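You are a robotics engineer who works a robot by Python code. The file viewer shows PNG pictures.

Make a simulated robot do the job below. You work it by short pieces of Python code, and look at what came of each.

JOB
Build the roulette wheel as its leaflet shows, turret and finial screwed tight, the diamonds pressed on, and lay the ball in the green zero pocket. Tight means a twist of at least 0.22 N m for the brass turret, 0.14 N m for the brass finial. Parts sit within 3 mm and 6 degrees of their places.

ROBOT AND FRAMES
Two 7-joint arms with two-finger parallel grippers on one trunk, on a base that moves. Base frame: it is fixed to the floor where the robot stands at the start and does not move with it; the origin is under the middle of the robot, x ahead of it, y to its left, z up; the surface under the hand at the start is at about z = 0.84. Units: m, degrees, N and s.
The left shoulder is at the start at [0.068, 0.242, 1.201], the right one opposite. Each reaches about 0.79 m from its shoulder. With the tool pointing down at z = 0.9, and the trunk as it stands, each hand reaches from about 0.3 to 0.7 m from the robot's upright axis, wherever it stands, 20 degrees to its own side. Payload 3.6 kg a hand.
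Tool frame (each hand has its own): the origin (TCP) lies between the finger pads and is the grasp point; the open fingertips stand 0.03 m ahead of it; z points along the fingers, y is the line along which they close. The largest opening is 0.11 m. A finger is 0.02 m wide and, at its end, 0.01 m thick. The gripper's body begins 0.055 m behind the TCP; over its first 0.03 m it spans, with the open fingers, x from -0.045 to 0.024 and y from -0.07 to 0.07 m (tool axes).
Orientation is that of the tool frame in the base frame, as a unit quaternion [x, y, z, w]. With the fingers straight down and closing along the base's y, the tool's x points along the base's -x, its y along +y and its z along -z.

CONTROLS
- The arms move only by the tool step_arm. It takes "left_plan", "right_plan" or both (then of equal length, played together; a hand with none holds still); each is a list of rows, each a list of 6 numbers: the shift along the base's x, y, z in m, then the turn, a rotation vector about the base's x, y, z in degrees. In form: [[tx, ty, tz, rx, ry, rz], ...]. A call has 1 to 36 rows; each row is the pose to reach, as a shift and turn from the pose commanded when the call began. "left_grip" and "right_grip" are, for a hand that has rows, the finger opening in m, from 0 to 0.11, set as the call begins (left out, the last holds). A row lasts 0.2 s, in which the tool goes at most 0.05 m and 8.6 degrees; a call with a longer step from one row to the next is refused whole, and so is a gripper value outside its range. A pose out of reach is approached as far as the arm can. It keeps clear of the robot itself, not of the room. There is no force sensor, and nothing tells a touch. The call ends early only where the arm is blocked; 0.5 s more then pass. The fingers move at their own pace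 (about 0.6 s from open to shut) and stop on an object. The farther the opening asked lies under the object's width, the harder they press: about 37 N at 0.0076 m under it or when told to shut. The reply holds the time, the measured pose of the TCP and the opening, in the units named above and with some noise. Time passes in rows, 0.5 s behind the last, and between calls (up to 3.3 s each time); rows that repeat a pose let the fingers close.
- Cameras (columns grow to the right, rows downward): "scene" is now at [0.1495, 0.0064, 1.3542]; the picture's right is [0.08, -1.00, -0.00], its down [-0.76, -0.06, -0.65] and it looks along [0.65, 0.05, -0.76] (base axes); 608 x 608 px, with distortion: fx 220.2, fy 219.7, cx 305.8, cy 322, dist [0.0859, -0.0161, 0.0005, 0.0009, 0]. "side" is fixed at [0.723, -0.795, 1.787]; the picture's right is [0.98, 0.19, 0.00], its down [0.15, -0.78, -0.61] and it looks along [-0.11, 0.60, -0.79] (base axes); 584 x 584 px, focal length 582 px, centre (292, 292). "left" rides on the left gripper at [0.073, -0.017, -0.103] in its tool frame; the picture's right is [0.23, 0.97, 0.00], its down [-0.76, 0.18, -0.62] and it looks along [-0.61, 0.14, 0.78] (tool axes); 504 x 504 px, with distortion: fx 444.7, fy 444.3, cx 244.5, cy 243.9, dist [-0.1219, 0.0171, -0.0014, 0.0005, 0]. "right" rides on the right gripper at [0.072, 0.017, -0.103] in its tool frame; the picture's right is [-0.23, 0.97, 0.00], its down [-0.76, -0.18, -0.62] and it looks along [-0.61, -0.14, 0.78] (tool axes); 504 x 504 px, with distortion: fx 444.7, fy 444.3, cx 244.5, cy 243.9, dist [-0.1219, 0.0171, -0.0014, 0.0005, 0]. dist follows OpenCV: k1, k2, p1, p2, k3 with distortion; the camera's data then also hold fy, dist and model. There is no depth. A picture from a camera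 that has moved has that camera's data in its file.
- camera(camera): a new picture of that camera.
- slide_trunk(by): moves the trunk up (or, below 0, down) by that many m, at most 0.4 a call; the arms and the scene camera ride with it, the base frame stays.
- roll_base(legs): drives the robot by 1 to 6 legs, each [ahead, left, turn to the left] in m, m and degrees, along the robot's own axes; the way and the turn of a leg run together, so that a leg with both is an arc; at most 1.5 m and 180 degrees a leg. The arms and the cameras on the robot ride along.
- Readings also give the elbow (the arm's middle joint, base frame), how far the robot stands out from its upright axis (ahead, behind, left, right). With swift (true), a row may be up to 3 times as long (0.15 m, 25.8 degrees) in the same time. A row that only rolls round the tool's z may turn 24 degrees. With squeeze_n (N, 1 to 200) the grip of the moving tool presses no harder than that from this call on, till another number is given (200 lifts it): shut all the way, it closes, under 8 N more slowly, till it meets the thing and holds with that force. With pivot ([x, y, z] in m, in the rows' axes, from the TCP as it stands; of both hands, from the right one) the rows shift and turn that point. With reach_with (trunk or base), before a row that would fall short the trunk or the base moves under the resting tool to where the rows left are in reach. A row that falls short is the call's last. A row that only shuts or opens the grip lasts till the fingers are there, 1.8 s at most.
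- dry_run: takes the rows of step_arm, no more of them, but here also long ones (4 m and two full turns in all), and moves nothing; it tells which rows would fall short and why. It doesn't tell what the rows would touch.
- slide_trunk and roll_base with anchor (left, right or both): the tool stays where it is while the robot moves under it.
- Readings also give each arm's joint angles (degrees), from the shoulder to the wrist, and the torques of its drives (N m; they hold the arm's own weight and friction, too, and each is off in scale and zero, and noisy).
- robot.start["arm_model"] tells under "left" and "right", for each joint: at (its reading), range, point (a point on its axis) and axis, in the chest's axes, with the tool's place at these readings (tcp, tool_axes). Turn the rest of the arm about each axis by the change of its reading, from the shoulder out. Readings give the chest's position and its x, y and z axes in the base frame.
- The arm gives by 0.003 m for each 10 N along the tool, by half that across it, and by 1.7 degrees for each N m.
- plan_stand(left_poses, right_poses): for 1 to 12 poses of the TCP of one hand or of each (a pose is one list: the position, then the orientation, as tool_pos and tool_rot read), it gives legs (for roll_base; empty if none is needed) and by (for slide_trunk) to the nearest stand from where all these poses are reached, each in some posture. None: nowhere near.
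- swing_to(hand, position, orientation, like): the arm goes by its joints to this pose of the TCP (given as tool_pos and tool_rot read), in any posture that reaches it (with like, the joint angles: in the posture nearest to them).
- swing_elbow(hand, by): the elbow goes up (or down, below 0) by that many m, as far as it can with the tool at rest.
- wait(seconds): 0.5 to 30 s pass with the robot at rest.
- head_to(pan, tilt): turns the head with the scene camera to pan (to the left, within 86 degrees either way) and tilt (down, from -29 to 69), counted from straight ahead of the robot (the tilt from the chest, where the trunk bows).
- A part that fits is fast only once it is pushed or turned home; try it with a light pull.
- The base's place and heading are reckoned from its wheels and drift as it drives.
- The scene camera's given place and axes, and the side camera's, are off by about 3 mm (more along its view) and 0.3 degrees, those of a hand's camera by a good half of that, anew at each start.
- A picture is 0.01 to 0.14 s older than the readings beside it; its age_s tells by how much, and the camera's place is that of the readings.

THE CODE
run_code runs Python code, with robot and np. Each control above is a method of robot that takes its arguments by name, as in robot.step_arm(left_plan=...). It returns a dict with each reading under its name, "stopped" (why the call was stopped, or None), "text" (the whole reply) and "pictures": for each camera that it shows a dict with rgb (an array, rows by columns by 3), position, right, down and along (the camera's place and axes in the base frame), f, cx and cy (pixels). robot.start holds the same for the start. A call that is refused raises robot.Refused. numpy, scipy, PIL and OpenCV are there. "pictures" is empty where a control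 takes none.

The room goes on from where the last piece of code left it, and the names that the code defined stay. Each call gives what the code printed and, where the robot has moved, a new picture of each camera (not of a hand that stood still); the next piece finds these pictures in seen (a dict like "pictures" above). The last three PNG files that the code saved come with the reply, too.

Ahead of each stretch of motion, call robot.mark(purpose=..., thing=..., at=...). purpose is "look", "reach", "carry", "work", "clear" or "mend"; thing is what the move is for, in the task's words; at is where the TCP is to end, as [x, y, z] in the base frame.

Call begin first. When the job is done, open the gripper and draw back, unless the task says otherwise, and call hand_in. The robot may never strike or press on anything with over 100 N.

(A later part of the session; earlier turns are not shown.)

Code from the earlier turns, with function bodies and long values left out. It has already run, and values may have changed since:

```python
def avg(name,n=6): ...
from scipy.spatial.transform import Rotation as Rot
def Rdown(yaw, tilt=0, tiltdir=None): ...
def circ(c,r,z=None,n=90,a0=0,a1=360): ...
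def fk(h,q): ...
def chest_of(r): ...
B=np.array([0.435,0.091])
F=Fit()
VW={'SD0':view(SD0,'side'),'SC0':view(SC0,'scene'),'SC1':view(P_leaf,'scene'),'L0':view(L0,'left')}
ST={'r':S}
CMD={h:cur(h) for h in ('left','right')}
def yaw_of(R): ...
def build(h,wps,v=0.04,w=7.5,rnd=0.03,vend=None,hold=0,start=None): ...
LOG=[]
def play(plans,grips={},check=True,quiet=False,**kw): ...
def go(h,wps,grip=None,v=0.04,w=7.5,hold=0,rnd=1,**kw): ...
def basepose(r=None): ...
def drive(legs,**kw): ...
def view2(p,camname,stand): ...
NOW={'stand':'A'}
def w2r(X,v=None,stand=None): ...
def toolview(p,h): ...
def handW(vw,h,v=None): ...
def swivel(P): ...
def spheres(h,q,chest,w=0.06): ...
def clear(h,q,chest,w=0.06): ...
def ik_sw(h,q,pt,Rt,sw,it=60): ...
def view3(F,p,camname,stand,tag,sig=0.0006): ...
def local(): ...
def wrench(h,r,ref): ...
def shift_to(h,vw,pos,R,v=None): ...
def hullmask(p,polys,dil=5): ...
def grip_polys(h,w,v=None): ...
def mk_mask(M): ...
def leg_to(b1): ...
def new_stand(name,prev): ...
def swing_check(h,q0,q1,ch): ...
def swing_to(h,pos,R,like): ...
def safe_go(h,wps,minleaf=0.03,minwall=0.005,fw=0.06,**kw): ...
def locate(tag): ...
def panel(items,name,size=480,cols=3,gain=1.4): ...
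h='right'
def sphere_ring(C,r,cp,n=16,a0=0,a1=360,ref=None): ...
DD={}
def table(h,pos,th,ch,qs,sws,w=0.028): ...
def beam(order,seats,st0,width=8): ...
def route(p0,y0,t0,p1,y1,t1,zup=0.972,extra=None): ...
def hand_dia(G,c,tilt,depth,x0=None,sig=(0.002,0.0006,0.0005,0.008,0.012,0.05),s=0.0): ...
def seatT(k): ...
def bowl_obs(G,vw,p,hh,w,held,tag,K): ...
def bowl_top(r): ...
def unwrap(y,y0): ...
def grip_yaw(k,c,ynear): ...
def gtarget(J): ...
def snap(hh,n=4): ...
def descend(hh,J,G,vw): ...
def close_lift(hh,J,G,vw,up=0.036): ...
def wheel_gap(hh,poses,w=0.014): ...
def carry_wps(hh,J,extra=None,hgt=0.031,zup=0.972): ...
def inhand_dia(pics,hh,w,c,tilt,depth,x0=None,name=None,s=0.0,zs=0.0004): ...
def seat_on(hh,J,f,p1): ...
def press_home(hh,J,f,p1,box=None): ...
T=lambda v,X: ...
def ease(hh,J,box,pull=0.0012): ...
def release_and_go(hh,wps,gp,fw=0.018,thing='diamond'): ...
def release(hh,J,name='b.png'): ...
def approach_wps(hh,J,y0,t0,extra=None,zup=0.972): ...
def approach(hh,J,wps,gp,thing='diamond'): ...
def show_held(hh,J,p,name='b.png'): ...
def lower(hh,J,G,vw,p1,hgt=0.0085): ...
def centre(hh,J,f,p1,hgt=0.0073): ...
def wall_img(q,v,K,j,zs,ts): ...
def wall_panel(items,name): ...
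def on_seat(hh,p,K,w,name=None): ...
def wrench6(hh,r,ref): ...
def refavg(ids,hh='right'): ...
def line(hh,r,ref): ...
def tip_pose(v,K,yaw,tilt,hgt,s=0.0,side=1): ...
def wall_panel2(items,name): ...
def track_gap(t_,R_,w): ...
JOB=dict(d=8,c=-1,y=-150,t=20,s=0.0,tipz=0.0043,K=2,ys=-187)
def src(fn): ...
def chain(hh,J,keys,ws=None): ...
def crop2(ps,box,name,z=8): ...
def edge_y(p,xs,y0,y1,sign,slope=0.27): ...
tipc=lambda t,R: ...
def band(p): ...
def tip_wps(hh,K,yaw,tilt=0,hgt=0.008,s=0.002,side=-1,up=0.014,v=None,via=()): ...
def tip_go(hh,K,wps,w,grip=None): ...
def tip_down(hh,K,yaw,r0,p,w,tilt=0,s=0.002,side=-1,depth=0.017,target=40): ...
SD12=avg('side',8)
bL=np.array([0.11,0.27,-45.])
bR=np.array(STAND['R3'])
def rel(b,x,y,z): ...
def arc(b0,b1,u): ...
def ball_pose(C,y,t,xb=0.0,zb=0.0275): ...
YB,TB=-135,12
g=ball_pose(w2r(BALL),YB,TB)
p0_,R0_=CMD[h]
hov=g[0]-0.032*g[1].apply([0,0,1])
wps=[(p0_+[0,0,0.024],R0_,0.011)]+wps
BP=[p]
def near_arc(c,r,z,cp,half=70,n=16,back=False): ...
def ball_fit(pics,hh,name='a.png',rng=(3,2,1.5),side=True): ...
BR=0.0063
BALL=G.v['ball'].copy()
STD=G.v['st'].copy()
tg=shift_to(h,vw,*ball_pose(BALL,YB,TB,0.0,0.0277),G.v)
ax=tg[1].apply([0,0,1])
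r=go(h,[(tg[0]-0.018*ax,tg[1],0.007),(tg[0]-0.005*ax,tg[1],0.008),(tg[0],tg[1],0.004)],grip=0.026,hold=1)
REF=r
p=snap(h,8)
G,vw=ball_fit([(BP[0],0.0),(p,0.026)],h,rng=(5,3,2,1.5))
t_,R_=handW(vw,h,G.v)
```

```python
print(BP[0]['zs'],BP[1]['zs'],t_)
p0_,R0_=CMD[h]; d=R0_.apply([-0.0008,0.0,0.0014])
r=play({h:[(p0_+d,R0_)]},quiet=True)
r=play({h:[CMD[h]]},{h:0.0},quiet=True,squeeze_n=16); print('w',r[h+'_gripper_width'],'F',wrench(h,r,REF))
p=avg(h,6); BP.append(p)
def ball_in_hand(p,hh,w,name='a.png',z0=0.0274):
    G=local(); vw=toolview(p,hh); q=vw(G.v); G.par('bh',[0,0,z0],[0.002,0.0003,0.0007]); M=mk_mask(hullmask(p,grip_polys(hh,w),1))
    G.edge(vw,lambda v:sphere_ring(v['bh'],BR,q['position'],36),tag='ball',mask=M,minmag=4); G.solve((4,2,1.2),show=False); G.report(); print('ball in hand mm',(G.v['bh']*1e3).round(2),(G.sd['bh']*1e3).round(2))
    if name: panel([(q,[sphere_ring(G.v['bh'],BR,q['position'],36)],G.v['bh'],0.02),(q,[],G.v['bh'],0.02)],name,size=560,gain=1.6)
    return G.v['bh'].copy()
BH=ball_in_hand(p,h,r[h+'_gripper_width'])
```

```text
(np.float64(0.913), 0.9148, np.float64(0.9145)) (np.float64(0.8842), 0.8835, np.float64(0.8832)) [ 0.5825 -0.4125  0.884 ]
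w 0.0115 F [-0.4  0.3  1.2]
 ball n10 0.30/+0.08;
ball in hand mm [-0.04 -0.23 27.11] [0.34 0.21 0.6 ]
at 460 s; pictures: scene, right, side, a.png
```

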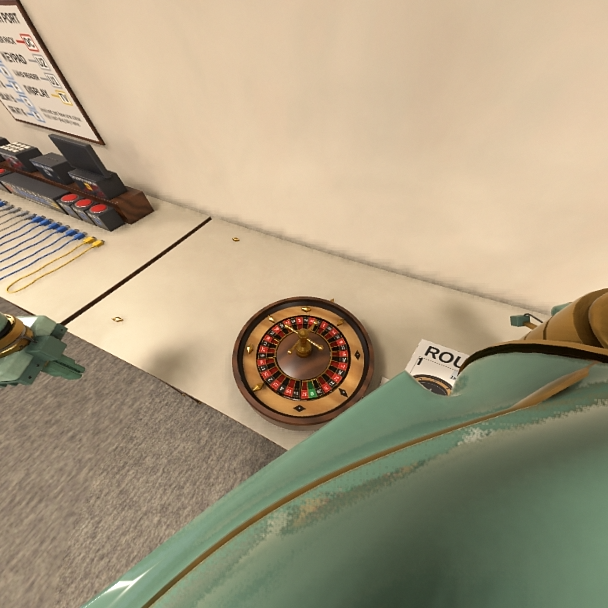

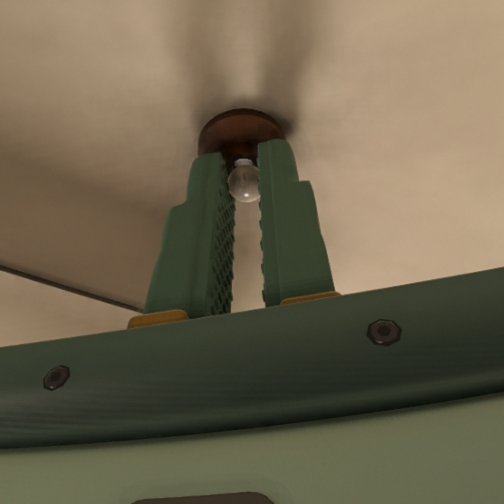

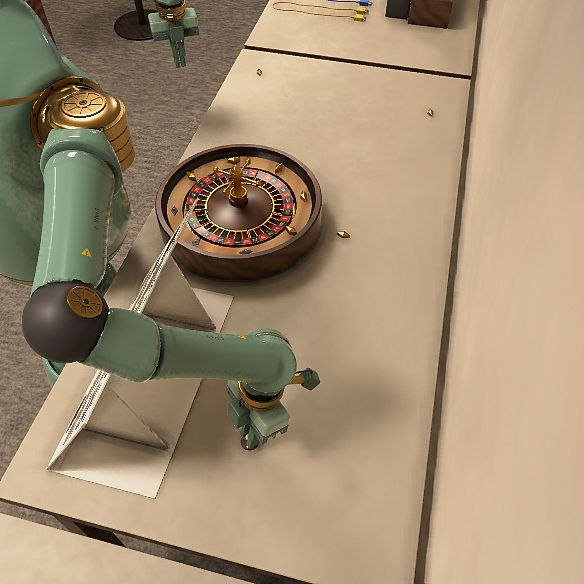

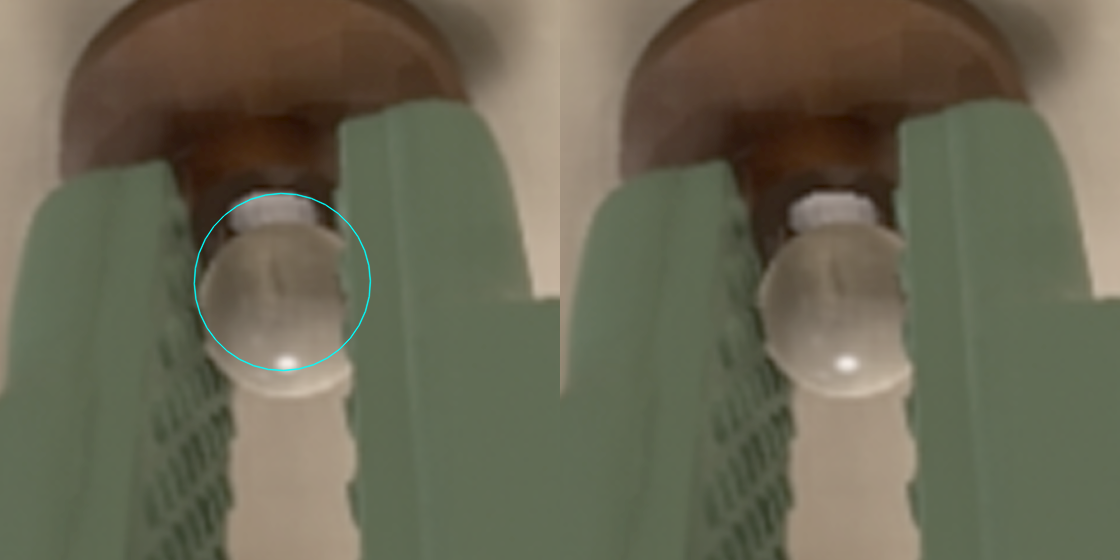

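```python
def ball_in_hand(p,hh,w,name='a.png',x0=(-0.002,0,0.0274),sig=(0.003,0.0006,0.003)):
    G=local(); vw=toolview(p,hh); q=vw(G.v); G.par('bh',x0,sig); M=mk_mask(hullmask(p,grip_polys(hh,w+0.0012),0))
    G.edge(vw,lambda v:sphere_ring(v['bh'],BR,q['position'],48),tag='ball',mask=M,minmag=3); G.solve((2,1.2,1.0),show=False); G.report(); print('ball in hand mm',(G.v['bh']*1e3).round(2),(G.sd['bh']*1e3).round(2))
    if name: panel([(q,[sphere_ring(G.v['bh'],BR,q['position'],36)],G.v['bh'],0.02),(q,[],G.v['bh'],0.02)],name,size=560,gain=1.6)
    return G.v['bh'].copy()
ball_in_hand(BP[1],h,0.026,x0=(-0.0008,0,0.0289),name=None)
p=avg(h,16); BP[2]=p
BH=ball_in_hand(p,h,0.0115)
crop2([BP[1],p],(205,105,295,215),'b.png',8)
```

```text
ball n45 0.10/-0.01;
ball in hand mm [-1.23 -0.04 29.58] [0.31 0.08 0.55]
 ball n22 0.15/+0.02;
ball in hand mm [-1.28 -0.24 25.29] [0.42 0.14 0.72]
at 460 s; pictures: a.png, b.png
```

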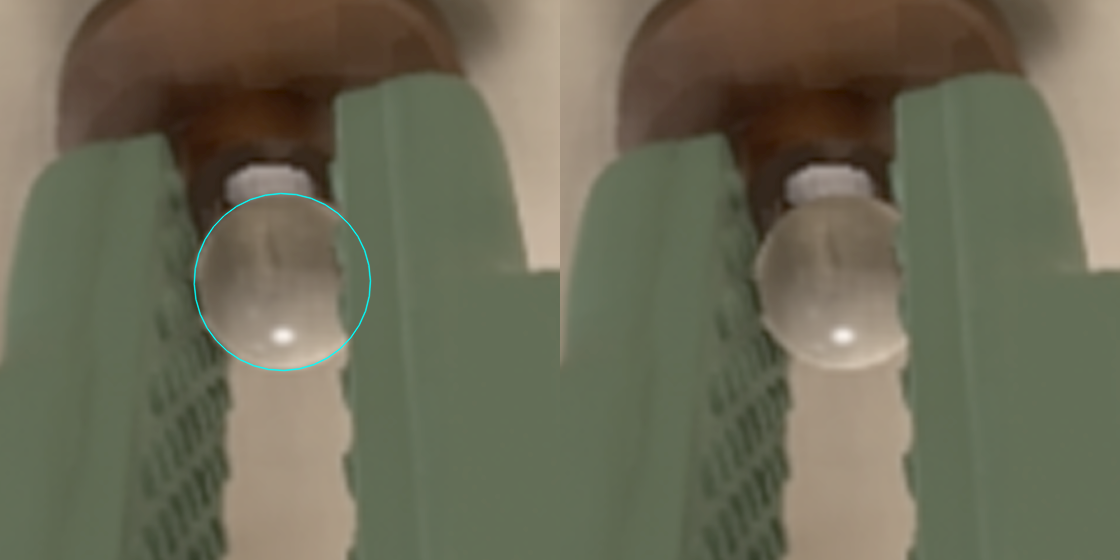

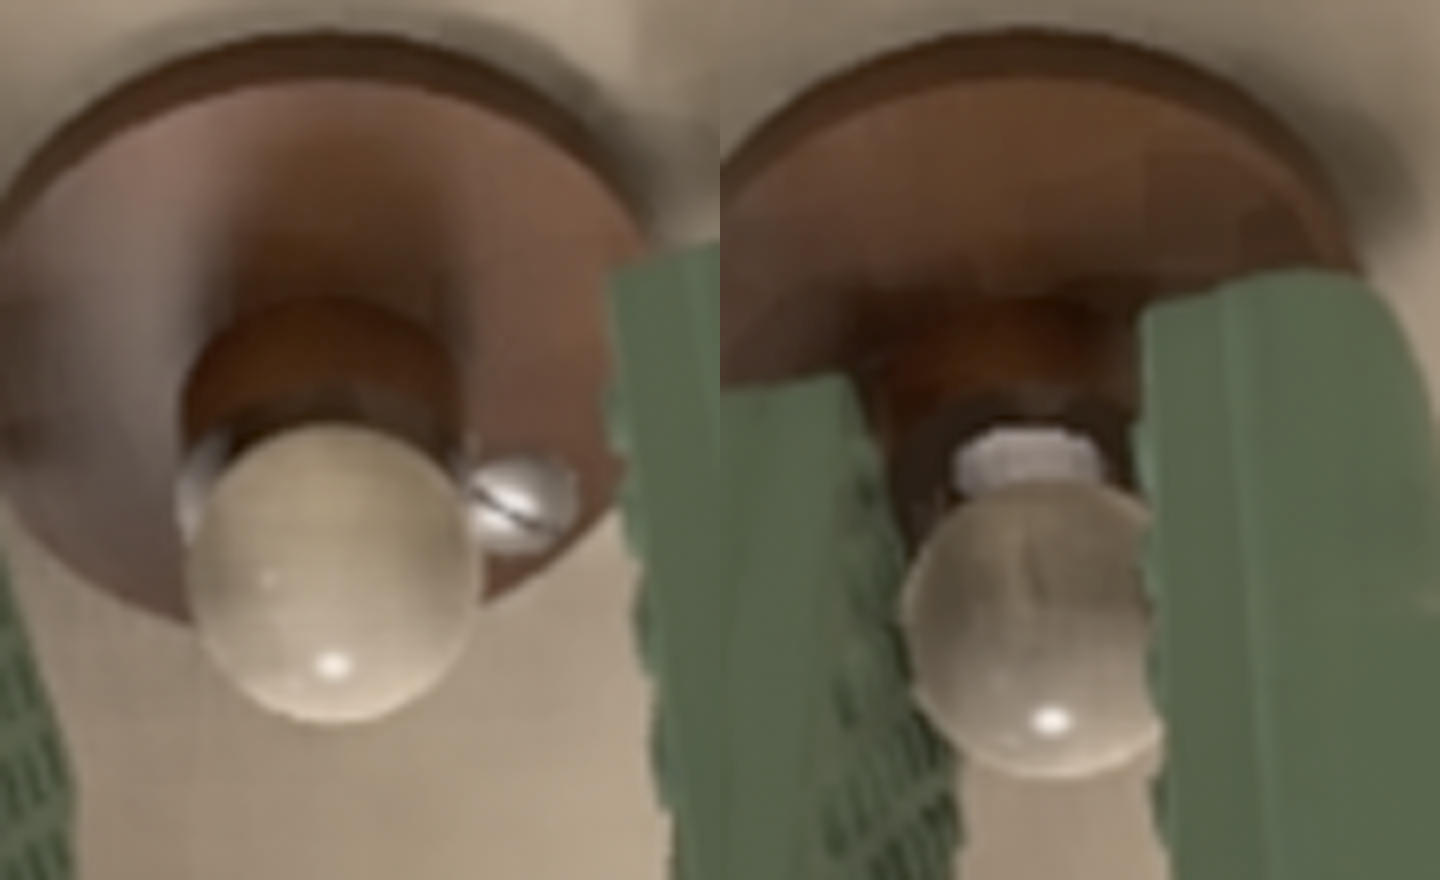

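```python
p0_,R0_=CMD[h]; robot.mark(purpose='carry',thing='ball',at=[float(x) for x in rel(bR,0.38,-0.28,1.19)])
r=play({h:[(p0_+[0,0,dz],R0_) for dz in (0.002,0.006,0.012,0.02)]},quiet=True); print('w',r[h+'_gripper_width'])
p=avg(h,10); BP.append(p); BH=ball_in_hand(p,h,r[h+'_gripper_width'],x0=BH)
```

```text
w 0.0115
 ball n24 0.11/-0.01;
ball in hand mm [-2.21 -0.37 26.7 ] [0.4  0.14 0.71]
at 461 s; pictures: scene, right, side, a.png
```

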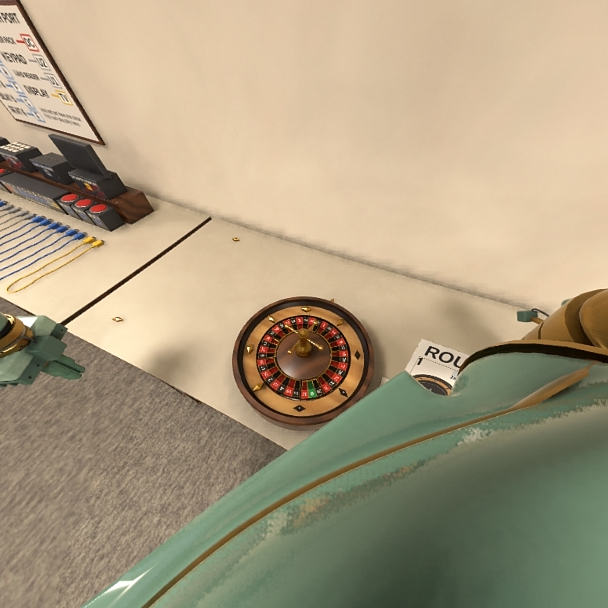

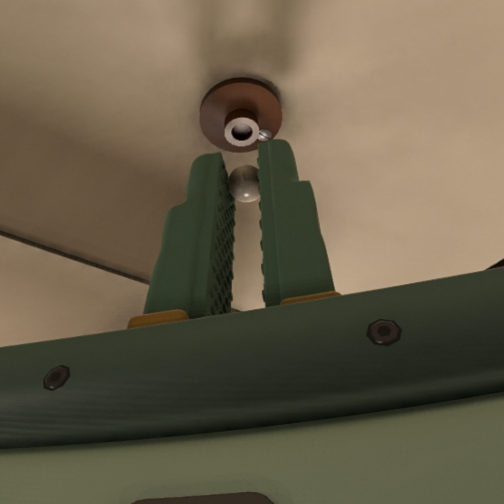

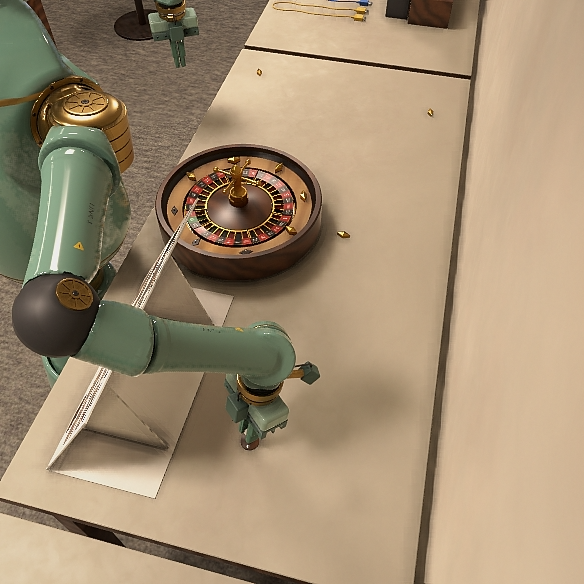

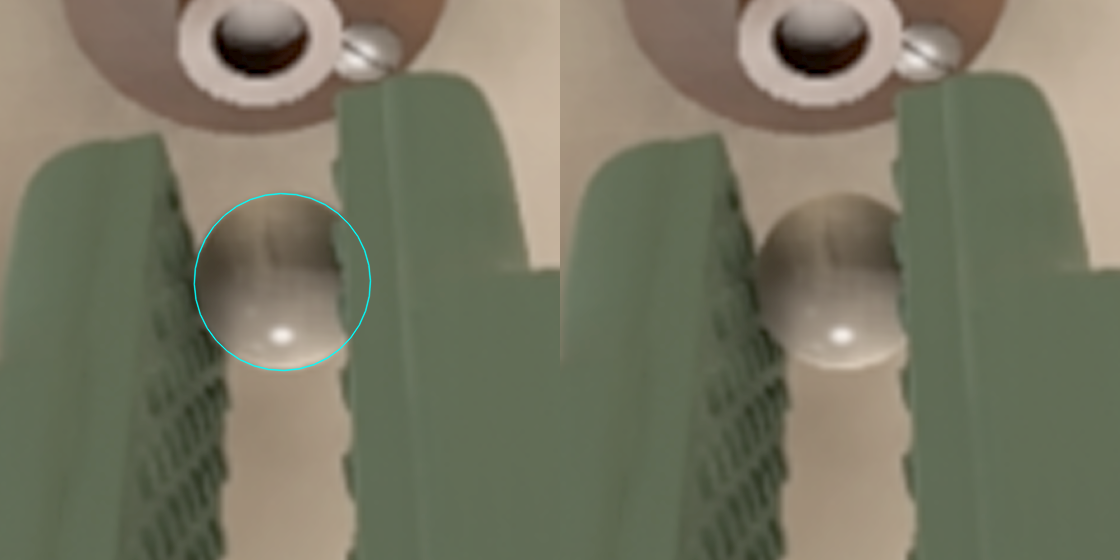

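```python
p0_,R0_=CMD[h]; H=(rel(bR,0.38,-0.28,1.19),Rdown(-100,0,-100))
wps=[(p0_+[0.008,0.008,0.035],R0_,0.02),(np.array([0.625,-0.34,1.01]),Rdown(-128,9,-128)),(np.array([0.625,-0.15,1.125]),Rdown(-114,4,-114)),H+(0.035,)]
r=safe_go(h,wps,fw=0.012,v=0.04,hold=1)
p=avg(h,6); ball_in_hand(p,h,r[h+'_gripper_width'],x0=BH,name=None)
qr=np.array(r['right_joint angles']); ql=np.array(r['left_joint angles']); c0,C0=chest_of(r); b0=np.array(basepose())
def chest_drive(b): Rz=Rot.from_euler('z',b[2]-b0[2],degrees=True); return np.r_[b[:2],0]+Rz.apply(c0-np.r_[b0[:2],0]),Rz.as_matrix()@C0
for u in np.linspace(0,1,11):
    b=arc(b0,bL,u); ch=chest_drive(b); a=clear('right',qr,ch,0.012); c=clear('left',ql,ch,0.003); tl=ch[0]+ch[1]@fk('left',ql)[0]
    print(b.round(2),'R leaf %.3f %s wall %.2f'%a[:3],'| L leaf %.3f wall %.2f'%(c[0],c[2]),tl.round(3),'r %.2f'%np.linalg.norm(tl[:2]-B[:2]))
```

```text
model: leaf 0.074 wall 0.143 low 0.120 margin 14 j2 [  89.   60.  -60.  120. -140.  148.  -24.]
right pos [0.5438 0.0585 1.19  ] yaw -100.0 z-axis [-0.    -0.003 -1.   ] w 0.0115 err mm [-0.4 -0.4  0. ] 
   q [93.9, 61.4, -66.3, 119.9, -133.9, 142.3, -20.4] tau [9.94, 1.35, 6.96, -0.68, -0.02, -0.2, 0.02] elbow [0.6328, -0.1966, 1.2763]
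t 465.7 base [0.0958, -0.0886, 54.5] chest [0.1116, -0.0639, 1.2675] stopped: None
 ball n25 0.08/+0.02;
ball in hand mm [-1.93 -0.26 26.68] [0.4  0.13 0.69]
[ 0.1  -0.09 54.5 ] R leaf 0.106 upper wall 0.19 | L leaf 0.492 wall 0.67 [0.184 0.494 0.981] r 0.47
[ 0.07 -0.06 44.55] R leaf 0.108 upper wall 0.24 | L leaf 0.510 wall 0.60 [0.256 0.5   0.981] r 0.45
[ 0.05 -0.02 34.6 ] R leaf 0.109 upper wall 0.29 | L leaf 0.526 wall 0.53 [0.328 0.494 0.981] r 0.42
[ 0.03  0.01 24.65] R leaf 0.080 finger wall 0.30 | L leaf 0.538 wall 0.46 [0.398 0.475 0.981] r 0.39
[ 0.02  0.05 14.7 ] R leaf 0.055 finger wall 0.32 | L leaf 0.514 wall 0.39 [0.463 0.444 0.981] r 0.35
[0.02 0.09 4.75] R leaf 0.052 finger wall 0.35 | L leaf 0.480 wall 0.33 [0.522 0.403 0.981] r 0.32
[ 0.02  0.13 -5.2 ] R leaf 0.065 finger wall 0.38 | L leaf 0.442 wall 0.28 [0.573 0.352 0.981] r 0.29
[  0.04   0.17 -15.15] R leaf 0.099 finger wall 0.43 | L leaf 0.400 wall 0.23 [0.614 0.293 0.981] r 0.27
[  0.06   0.21 -25.1 ] R leaf 0.143 finger wall 0.48 | L leaf 0.356 wall 0.18 [0.645 0.228 0.981] r 0.25
[  0.08   0.24 -35.05] R leaf 0.187 finger wall 0.53 | L leaf 0.310 wall 0.14 [0.664 0.158 0.981] r 0.24
[  0.11   0.27 -45.  ] R leaf 0.228 finger wall 0.59 | L leaf 0.264 wall 0.12 [0.67  0.086 0.981] r 0.24
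at 466 s; pictures: scene, right, side
```

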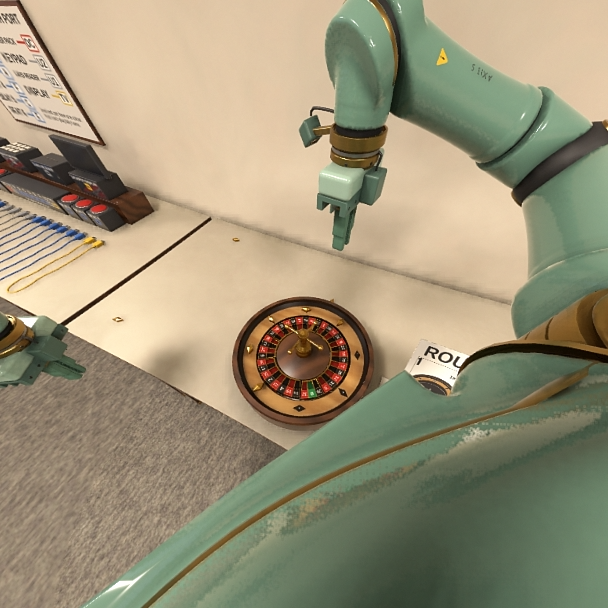

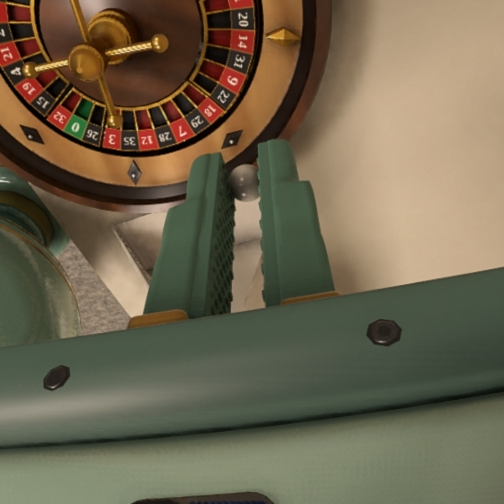

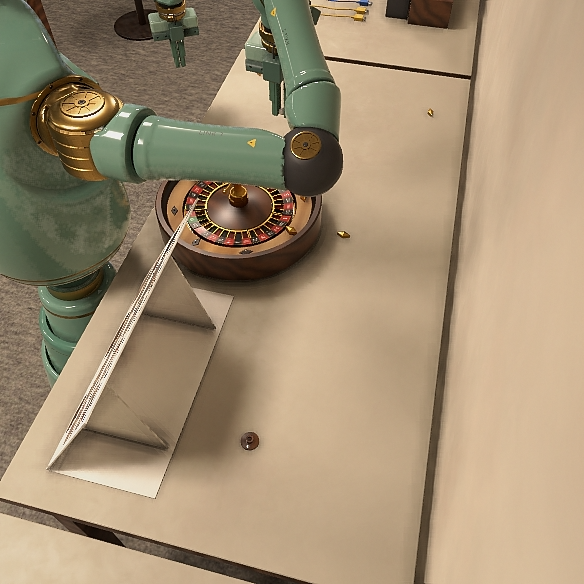

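```python
robot.mark(purpose='reach',thing='diamond',at=[0.67,0.086,0.981])
leg=leg_to(bL); print(leg)
r=drive([leg]); new_stand('L','R3')
r=robot.head_to(pan=18,tilt=55); ST['r']=r; LOG.append({k:v for k,v in r.items() if k!='pictures'})
p=avg('right',6); ball_in_hand(p,'right',r['right_gripper_width'],x0=BH,name=None)
```

```text
[0.04988225791799493, 0.40522702459554266, -99.5]
left pos [0.6683 0.0844 0.9817] yaw -162.9 z-axis [-0.003  0.006 -1.   ] w 0.0029 err mm [0. 0. 0.] 
   q [77.3, 41.5, -80.0, 82.8, 110.5, -105.1, -43.1] tau [13.34, 1.49, 7.73, 0.74, -0.09, 0.08, -0.09] elbow [0.6236, 0.3679, 1.1961]
right pos [ 0.1717 -0.1878  1.1892] yaw 159.0 z-axis [-0.001  0.004 -1.   ] w 0.0115 err mm [0. 0. 0.] 
   q [93.8, 61.5, -66.1, 120.0, -133.9, 142.2, -20.3] tau [10.75, 0.57, 6.58, -1.01, -0.14, -0.12, 0.0] elbow [-0.093, -0.2273, 1.2777]
t 470.4 base [0.1108, 0.2818, -46.0] chest [0.1337, 0.2611, 1.2692] stopped: None
 ball n23 0.24/-0.07;
ball in hand mm [-4.37 -0.95 30.6 ] [0.5  0.17 0.89]
at 472 s; pictures: scene, right, left, side
```

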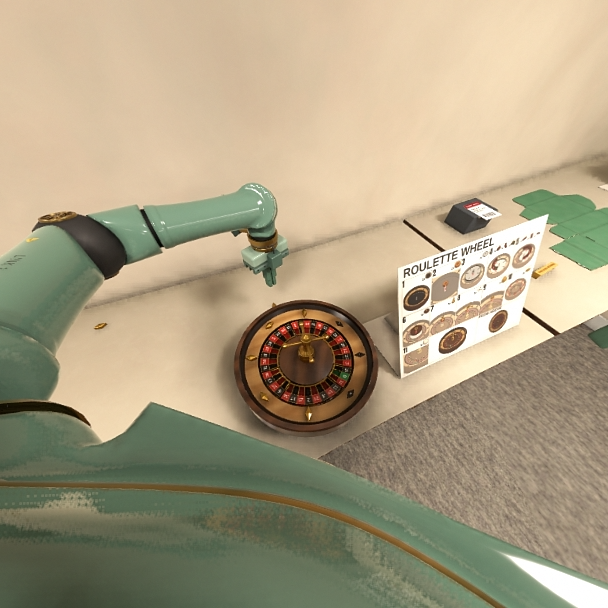

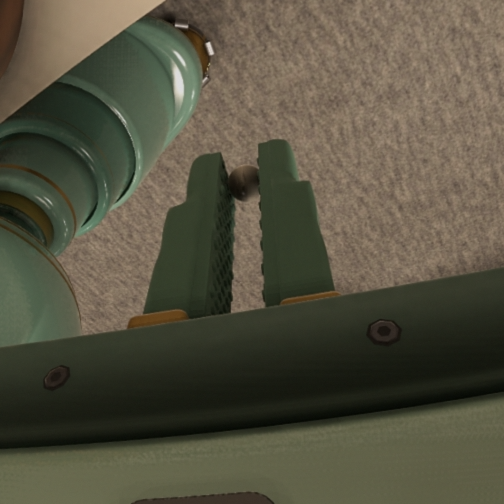

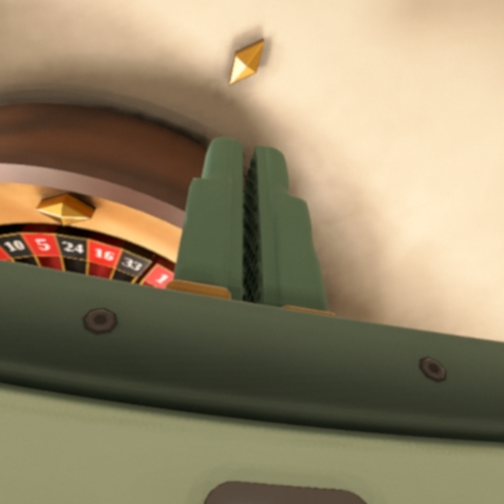

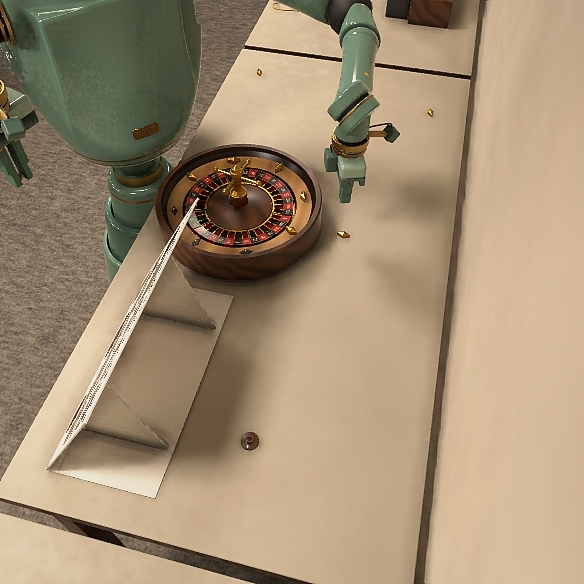

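```python
SCL=locate('SCL')
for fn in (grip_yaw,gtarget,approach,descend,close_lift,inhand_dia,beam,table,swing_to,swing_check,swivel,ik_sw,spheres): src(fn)
print({k:JOB[k] for k in ('d','c','y','t','s','tipz','K','ys','hov','depth')},JOB['ih'])
print(DD)
```

```text
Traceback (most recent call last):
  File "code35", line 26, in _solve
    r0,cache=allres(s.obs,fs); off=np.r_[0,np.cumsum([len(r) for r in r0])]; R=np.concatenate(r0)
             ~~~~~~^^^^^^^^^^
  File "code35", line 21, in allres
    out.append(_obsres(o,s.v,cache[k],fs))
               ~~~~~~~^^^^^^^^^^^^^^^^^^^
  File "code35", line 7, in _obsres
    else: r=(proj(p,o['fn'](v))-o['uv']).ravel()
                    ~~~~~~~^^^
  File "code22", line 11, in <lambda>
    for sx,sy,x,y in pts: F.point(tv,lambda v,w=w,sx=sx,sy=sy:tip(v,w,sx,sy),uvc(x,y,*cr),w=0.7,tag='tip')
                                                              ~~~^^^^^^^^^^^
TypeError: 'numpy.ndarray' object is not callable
at 472 s; pictures: none, as the robot has not moved
```

```python
import linecache,ast,types,re
codes={k:''.join(v[2]) for k,v in linecache.cache.items() if re.fullmatch(r'code\d+',k) and len(v)>2}
order=sorted(codes,key=lambda k:int(k[4:])); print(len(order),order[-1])
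defs={}
for k in order:
    try: tr=ast.parse(codes[k])
    except Exception: continue
    for nd in tr.body:
        if isinstance(nd,ast.FunctionDef): defs.setdefault(nd.name,[]).append((k,ast.get_source_segment(codes[k],nd)))
        elif isinstance(nd,ast.Assign) and isinstance(nd.value,ast.Lambda) and isinstance(nd.targets[0],ast.Name): defs.setdefault(nd.targets[0].id,[]).append((k,ast.get_source_segment(codes[k],nd)))
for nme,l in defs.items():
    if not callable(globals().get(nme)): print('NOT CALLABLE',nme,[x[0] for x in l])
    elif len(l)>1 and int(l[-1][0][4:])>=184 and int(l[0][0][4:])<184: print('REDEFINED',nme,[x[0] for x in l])
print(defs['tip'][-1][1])
# globals that functions read and that this session's last pieces assigned
first=[int(k[4:]) for k in order if 'def src(fn)' in codes[k]][-1]; asg=set()
for k in order:
    if int(k[4:])>=first:
        tr=ast.parse(codes[k])
        def walk(n):
            for c in ast.iter_child_nodes(n):
                if isinstance(c,ast.FunctionDef): asg.add(c.name); continue
                if isinstance(c,(ast.Lambda,ast.ListComp,ast.DictComp,ast.GeneratorExp)): continue
                if isinstance(c,ast.Name) and isinstance(c.ctx,ast.Store): asg.add(c.id)
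                walk(c)
        walk(tr)
import dis
def gl(co):
    s={i.argval for i in dis.get_instructions(co) if i.opname in('LOAD_GLOBAL','LOAD_NAME')}
    for c in co.co_consts:
        if isinstance(c,types.CodeType): s|=gl(c)
    return s
hit={}
for nme,o_ in list(globals().items()):
    if isinstance(o_,types.FunctionType) and o_.__code__.co_filename.startswith('code') and int(o_.__code__.co_filename[4:])<first:
        for x_ in gl(o_.__code__)&asg: hit.setdefault(x_,[]).append(nme)
for ob in F.obs:
    for kk in ('fn','view'):
        for x_ in gl(ob[kk].__code__)&asg: hit.setdefault(x_,[]); hit[x_]+=[] if 'OBS' in hit[x_] else ['OBS']
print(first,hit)
```

```text
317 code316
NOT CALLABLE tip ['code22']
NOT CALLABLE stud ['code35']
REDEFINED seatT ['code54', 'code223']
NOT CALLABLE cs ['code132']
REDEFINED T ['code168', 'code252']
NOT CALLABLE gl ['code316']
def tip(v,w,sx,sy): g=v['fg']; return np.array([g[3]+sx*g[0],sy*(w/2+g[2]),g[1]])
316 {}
at 472 s; pictures: none, as the robot has not moved
```

```python
exec(defs['tip'][-1][1])
first=[int(k[4:]) for k in order if 'def src(fn):\n    try' in codes[k]][-1]; asg=set()
for k in order:
    if int(k[4:])>=first: walk(ast.parse(codes[k]))
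hit={}
for nme,o_ in list(globals().items()):
    if isinstance(o_,types.FunctionType) and o_.__code__.co_filename.startswith('code') and int(o_.__code__.co_filename[4:])<first:
        for x_ in gl(o_.__code__)&asg: hit.setdefault(x_,[]).append(nme)
for ob in F.obs:
    for kk in ('fn','view'):
        for x_ in gl(ob[kk].__code__)&(asg|{'stud','cs'}): hit.setdefault(x_,[]); hit[x_]+=[] if 'OBS' in hit[x_] else ['OBS']
print(first,hit); print(defs['stud'])
print([o['tag'] for o in F.obs if 'SCL' in o['tag']], 'SCL' in VW)
```

```text
280 {'P': ['dl'], 'R_': ['Th', 'Tt'], 't_': ['Th', 'Tt'], 'ch': ['beam'], 'rel': ['descend', 'approach'], 'tip': ['OBS']}
[('code35', "stud=lambda v:np.r_[v['rot'],v['tab'][0]+v['hub'][3]]")]
['SCLin', 'SCLout', 'SCLrim', 'SCLmk', 'SCLmk', 'SCLmk', 'SCLmk', 'SCLmk', 'SCLmk', 'SCLmk', 'SCLmk', 'SCLmk', 'SCLmk', 'SCLmk', 'SCLmk', 'SCLmk', 'SCLmk', 'SCLmk', 'SCLmk', 'SCLmk', 'SCLmk', 'SCLmk', 'SCLmk', 'SCLmk', 'SCLmk', 'SCLmk', 'SCLmk', 'SCLmk', 'SCLmk', 'SCLmk', 'SCLmk', 'SCLmk', 'SCLmk', 'SCLmk', 'SCLmk'] True
at 472 s; pictures: none, as the robot has not moved
```

```python
print(defs['rel'])
onbase=rel; exec([s for k,s in defs['rel'] if int(k[4:])<280][-1])
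F.solve((5,2.5,1.2),show=('d_L','B')); F.report('SCL')
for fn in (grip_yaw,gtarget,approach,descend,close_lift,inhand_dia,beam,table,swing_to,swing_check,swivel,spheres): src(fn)
print({k:JOB[k] for k in ('d','c','y','t','s','tipz','K','ys','hov','depth')},JOB['ih'])
print(DD)
```

```text
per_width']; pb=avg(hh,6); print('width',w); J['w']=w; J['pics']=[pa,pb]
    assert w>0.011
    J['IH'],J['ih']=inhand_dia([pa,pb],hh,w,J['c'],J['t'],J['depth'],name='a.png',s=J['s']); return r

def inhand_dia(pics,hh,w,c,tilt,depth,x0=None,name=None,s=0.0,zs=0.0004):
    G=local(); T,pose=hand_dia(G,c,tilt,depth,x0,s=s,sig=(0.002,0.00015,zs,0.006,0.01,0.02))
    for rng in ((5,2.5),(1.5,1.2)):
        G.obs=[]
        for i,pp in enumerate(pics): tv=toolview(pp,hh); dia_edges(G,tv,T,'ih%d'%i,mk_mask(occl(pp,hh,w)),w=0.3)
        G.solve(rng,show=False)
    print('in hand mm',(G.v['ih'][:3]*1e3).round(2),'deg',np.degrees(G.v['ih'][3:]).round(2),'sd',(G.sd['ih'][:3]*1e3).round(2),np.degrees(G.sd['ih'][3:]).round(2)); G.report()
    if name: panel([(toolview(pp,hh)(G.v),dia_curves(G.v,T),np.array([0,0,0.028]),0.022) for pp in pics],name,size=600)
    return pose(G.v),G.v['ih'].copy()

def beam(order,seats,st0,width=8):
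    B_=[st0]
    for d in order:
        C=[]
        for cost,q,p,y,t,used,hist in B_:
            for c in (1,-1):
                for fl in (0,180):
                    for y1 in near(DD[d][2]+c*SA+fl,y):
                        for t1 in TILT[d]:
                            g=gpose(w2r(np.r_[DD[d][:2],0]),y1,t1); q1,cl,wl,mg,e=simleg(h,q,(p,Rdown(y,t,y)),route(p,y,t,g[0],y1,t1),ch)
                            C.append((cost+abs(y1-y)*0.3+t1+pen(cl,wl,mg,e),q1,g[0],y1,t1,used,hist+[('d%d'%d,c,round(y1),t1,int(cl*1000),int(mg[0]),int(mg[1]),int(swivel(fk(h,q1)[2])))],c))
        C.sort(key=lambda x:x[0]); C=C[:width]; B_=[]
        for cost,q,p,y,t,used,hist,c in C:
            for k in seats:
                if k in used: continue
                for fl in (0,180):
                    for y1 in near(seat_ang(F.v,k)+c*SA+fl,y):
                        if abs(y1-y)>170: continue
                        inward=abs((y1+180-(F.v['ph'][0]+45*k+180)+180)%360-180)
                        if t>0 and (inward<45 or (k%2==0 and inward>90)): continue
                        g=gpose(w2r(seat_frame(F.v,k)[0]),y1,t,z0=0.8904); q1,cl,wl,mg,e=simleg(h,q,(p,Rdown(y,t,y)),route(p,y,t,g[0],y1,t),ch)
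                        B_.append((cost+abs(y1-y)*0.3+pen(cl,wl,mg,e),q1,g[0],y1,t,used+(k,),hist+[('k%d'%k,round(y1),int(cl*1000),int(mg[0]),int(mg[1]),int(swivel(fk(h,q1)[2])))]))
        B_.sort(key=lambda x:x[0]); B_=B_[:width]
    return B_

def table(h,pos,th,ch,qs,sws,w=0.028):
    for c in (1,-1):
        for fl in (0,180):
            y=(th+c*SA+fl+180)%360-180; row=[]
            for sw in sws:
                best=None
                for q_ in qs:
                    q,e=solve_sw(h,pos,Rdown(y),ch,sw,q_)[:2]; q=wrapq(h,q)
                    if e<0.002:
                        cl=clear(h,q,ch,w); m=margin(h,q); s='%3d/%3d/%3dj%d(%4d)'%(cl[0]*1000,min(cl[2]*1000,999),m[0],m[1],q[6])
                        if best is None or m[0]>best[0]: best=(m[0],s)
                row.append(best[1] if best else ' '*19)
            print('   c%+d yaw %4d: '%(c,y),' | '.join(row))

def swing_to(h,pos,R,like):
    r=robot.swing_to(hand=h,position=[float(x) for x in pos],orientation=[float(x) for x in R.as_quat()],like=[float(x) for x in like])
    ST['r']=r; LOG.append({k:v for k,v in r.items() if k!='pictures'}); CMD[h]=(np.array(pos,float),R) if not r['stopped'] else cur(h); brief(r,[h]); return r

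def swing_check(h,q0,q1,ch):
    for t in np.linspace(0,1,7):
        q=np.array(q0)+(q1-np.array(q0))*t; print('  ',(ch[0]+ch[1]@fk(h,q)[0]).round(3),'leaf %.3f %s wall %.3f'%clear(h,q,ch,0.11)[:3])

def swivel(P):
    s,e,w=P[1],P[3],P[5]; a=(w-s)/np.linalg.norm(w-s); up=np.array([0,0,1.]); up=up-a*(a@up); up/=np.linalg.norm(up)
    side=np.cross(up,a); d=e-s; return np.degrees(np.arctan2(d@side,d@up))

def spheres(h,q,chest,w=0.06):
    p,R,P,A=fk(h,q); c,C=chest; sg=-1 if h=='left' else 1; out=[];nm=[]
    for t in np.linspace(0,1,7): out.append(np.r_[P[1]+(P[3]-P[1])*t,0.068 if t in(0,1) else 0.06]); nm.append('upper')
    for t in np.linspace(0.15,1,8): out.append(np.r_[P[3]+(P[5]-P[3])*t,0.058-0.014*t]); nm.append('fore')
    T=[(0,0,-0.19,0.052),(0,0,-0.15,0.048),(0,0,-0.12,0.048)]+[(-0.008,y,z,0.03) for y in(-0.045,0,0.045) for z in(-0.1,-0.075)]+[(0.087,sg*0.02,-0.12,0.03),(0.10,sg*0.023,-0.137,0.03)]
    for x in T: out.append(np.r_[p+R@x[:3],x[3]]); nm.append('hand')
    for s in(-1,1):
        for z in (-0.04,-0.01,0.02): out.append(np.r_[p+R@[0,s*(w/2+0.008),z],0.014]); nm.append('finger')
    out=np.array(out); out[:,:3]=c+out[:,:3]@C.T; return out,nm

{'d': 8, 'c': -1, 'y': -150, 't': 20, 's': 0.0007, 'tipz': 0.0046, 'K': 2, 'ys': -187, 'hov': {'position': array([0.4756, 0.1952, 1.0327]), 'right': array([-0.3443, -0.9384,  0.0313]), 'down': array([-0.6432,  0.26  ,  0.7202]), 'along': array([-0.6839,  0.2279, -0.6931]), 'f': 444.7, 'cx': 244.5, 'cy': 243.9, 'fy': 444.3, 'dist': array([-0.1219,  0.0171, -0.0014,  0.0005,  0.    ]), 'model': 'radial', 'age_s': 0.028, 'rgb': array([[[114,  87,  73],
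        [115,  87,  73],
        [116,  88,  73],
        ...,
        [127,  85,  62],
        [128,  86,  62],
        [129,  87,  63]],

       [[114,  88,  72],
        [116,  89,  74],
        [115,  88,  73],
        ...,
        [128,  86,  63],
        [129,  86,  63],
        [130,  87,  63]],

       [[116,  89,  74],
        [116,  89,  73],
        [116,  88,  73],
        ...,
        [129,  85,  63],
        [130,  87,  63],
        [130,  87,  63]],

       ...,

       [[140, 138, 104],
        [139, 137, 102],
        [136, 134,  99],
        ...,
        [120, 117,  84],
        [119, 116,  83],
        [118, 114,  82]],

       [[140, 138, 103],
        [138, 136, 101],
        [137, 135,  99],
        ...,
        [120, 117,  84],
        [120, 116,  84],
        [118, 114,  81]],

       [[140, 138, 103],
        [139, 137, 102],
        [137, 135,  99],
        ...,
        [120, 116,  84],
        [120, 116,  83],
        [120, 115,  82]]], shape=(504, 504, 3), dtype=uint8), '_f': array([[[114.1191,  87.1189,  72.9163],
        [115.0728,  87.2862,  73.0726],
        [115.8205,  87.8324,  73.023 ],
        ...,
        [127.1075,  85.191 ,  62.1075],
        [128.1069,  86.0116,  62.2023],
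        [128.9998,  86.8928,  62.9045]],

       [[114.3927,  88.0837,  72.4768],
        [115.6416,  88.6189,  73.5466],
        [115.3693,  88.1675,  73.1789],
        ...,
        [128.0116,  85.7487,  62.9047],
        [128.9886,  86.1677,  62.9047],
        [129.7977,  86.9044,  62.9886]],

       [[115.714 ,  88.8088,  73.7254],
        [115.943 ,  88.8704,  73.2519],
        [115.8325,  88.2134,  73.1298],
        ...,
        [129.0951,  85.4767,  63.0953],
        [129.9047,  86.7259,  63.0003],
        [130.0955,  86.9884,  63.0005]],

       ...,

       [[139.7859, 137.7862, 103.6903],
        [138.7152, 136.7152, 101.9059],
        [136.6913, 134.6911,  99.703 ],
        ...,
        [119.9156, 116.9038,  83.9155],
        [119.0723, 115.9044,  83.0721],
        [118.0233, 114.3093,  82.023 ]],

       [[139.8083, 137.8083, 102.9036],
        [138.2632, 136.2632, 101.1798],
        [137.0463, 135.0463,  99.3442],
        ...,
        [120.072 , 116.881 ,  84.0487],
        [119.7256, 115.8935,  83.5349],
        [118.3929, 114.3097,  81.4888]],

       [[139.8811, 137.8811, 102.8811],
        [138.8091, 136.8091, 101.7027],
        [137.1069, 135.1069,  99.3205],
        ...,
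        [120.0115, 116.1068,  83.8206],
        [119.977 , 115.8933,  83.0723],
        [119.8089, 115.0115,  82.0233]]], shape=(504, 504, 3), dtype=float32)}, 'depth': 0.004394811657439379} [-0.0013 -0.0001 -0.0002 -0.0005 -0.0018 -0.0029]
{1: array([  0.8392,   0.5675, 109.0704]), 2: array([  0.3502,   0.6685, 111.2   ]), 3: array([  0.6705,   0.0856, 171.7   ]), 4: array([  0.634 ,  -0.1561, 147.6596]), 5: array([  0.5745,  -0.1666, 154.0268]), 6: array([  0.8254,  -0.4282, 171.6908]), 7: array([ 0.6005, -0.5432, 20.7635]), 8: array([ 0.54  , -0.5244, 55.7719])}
at 472 s; pictures: none, as the robot has not moved
```

```python
print([s for k,s in defs['rel']][0]); print(F.v['d_L'],F.sd['d_L'],F.v['B']); F.report('SCL')
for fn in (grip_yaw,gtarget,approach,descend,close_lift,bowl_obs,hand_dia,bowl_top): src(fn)
```

```text
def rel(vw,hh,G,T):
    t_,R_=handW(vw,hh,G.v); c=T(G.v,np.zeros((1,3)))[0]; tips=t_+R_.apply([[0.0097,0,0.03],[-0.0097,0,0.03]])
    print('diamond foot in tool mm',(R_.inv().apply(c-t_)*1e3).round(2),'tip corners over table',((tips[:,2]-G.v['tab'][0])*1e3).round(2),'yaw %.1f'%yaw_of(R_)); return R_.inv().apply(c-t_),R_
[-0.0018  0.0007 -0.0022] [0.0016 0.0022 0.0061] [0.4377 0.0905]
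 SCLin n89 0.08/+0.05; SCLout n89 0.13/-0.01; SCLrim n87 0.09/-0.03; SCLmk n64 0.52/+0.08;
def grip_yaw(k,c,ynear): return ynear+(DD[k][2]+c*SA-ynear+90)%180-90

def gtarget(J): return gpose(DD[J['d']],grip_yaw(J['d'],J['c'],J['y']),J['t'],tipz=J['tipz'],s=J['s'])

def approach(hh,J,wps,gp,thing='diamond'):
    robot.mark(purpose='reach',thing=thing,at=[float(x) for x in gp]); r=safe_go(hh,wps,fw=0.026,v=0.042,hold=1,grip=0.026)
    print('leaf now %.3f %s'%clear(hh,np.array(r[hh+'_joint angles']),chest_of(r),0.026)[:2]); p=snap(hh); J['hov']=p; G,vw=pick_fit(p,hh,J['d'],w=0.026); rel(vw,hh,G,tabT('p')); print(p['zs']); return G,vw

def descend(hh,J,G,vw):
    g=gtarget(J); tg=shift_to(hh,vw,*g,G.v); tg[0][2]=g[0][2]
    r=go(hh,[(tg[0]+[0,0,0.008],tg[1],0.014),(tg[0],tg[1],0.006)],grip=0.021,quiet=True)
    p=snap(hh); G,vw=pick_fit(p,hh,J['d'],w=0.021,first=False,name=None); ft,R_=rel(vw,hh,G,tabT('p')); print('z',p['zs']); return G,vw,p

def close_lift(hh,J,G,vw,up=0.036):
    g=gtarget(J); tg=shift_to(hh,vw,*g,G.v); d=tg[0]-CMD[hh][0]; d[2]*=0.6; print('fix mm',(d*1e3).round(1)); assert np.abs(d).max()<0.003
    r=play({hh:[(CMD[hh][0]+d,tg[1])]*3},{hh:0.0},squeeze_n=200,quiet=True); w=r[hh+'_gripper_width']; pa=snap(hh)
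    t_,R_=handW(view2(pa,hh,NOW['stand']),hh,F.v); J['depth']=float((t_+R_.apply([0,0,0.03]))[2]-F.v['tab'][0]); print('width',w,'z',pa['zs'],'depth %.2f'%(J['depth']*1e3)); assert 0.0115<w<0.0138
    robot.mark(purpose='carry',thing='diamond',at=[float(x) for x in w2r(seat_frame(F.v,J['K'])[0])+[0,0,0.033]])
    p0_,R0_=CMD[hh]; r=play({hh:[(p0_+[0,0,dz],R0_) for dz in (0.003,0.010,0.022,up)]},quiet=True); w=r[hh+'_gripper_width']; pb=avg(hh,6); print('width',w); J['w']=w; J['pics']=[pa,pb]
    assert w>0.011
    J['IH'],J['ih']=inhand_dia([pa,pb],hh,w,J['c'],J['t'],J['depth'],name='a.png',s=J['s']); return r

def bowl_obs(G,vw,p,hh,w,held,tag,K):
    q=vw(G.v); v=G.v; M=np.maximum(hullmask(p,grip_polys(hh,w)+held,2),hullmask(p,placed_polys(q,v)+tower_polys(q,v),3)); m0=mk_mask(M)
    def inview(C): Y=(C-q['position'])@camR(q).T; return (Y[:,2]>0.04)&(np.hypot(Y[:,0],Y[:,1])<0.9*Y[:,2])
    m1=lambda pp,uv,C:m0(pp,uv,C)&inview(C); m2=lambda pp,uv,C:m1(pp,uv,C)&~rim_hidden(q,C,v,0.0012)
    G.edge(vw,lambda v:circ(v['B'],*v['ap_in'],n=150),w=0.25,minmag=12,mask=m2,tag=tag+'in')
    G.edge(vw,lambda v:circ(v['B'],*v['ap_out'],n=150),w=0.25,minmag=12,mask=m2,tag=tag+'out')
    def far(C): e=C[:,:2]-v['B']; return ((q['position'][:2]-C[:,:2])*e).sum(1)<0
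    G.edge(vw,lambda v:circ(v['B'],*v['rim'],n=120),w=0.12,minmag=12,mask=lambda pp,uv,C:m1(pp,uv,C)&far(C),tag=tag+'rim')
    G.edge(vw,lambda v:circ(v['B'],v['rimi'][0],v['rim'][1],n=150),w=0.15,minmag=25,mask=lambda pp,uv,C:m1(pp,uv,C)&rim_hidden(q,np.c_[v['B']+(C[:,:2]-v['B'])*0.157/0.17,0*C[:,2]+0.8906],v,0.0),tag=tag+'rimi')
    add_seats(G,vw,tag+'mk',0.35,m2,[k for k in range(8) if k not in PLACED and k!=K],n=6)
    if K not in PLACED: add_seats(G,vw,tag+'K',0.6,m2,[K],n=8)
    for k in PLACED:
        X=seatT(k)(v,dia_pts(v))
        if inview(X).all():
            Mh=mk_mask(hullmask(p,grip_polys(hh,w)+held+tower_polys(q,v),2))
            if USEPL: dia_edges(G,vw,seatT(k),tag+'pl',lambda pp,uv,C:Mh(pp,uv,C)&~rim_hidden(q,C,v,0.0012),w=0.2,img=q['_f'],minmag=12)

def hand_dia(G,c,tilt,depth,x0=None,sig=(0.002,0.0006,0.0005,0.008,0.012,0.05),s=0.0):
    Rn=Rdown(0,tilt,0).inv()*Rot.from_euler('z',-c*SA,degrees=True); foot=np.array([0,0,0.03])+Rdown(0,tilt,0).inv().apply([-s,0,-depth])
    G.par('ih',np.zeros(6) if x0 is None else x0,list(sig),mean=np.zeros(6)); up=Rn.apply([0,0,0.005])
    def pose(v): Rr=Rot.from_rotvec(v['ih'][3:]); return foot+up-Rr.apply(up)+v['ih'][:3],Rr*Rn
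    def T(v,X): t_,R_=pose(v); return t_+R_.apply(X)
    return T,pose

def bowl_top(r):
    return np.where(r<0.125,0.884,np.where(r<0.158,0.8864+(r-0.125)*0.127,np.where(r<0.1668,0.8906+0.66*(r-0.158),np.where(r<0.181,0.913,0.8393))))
at 472 s; pictures: none, as the robot has not moved
```

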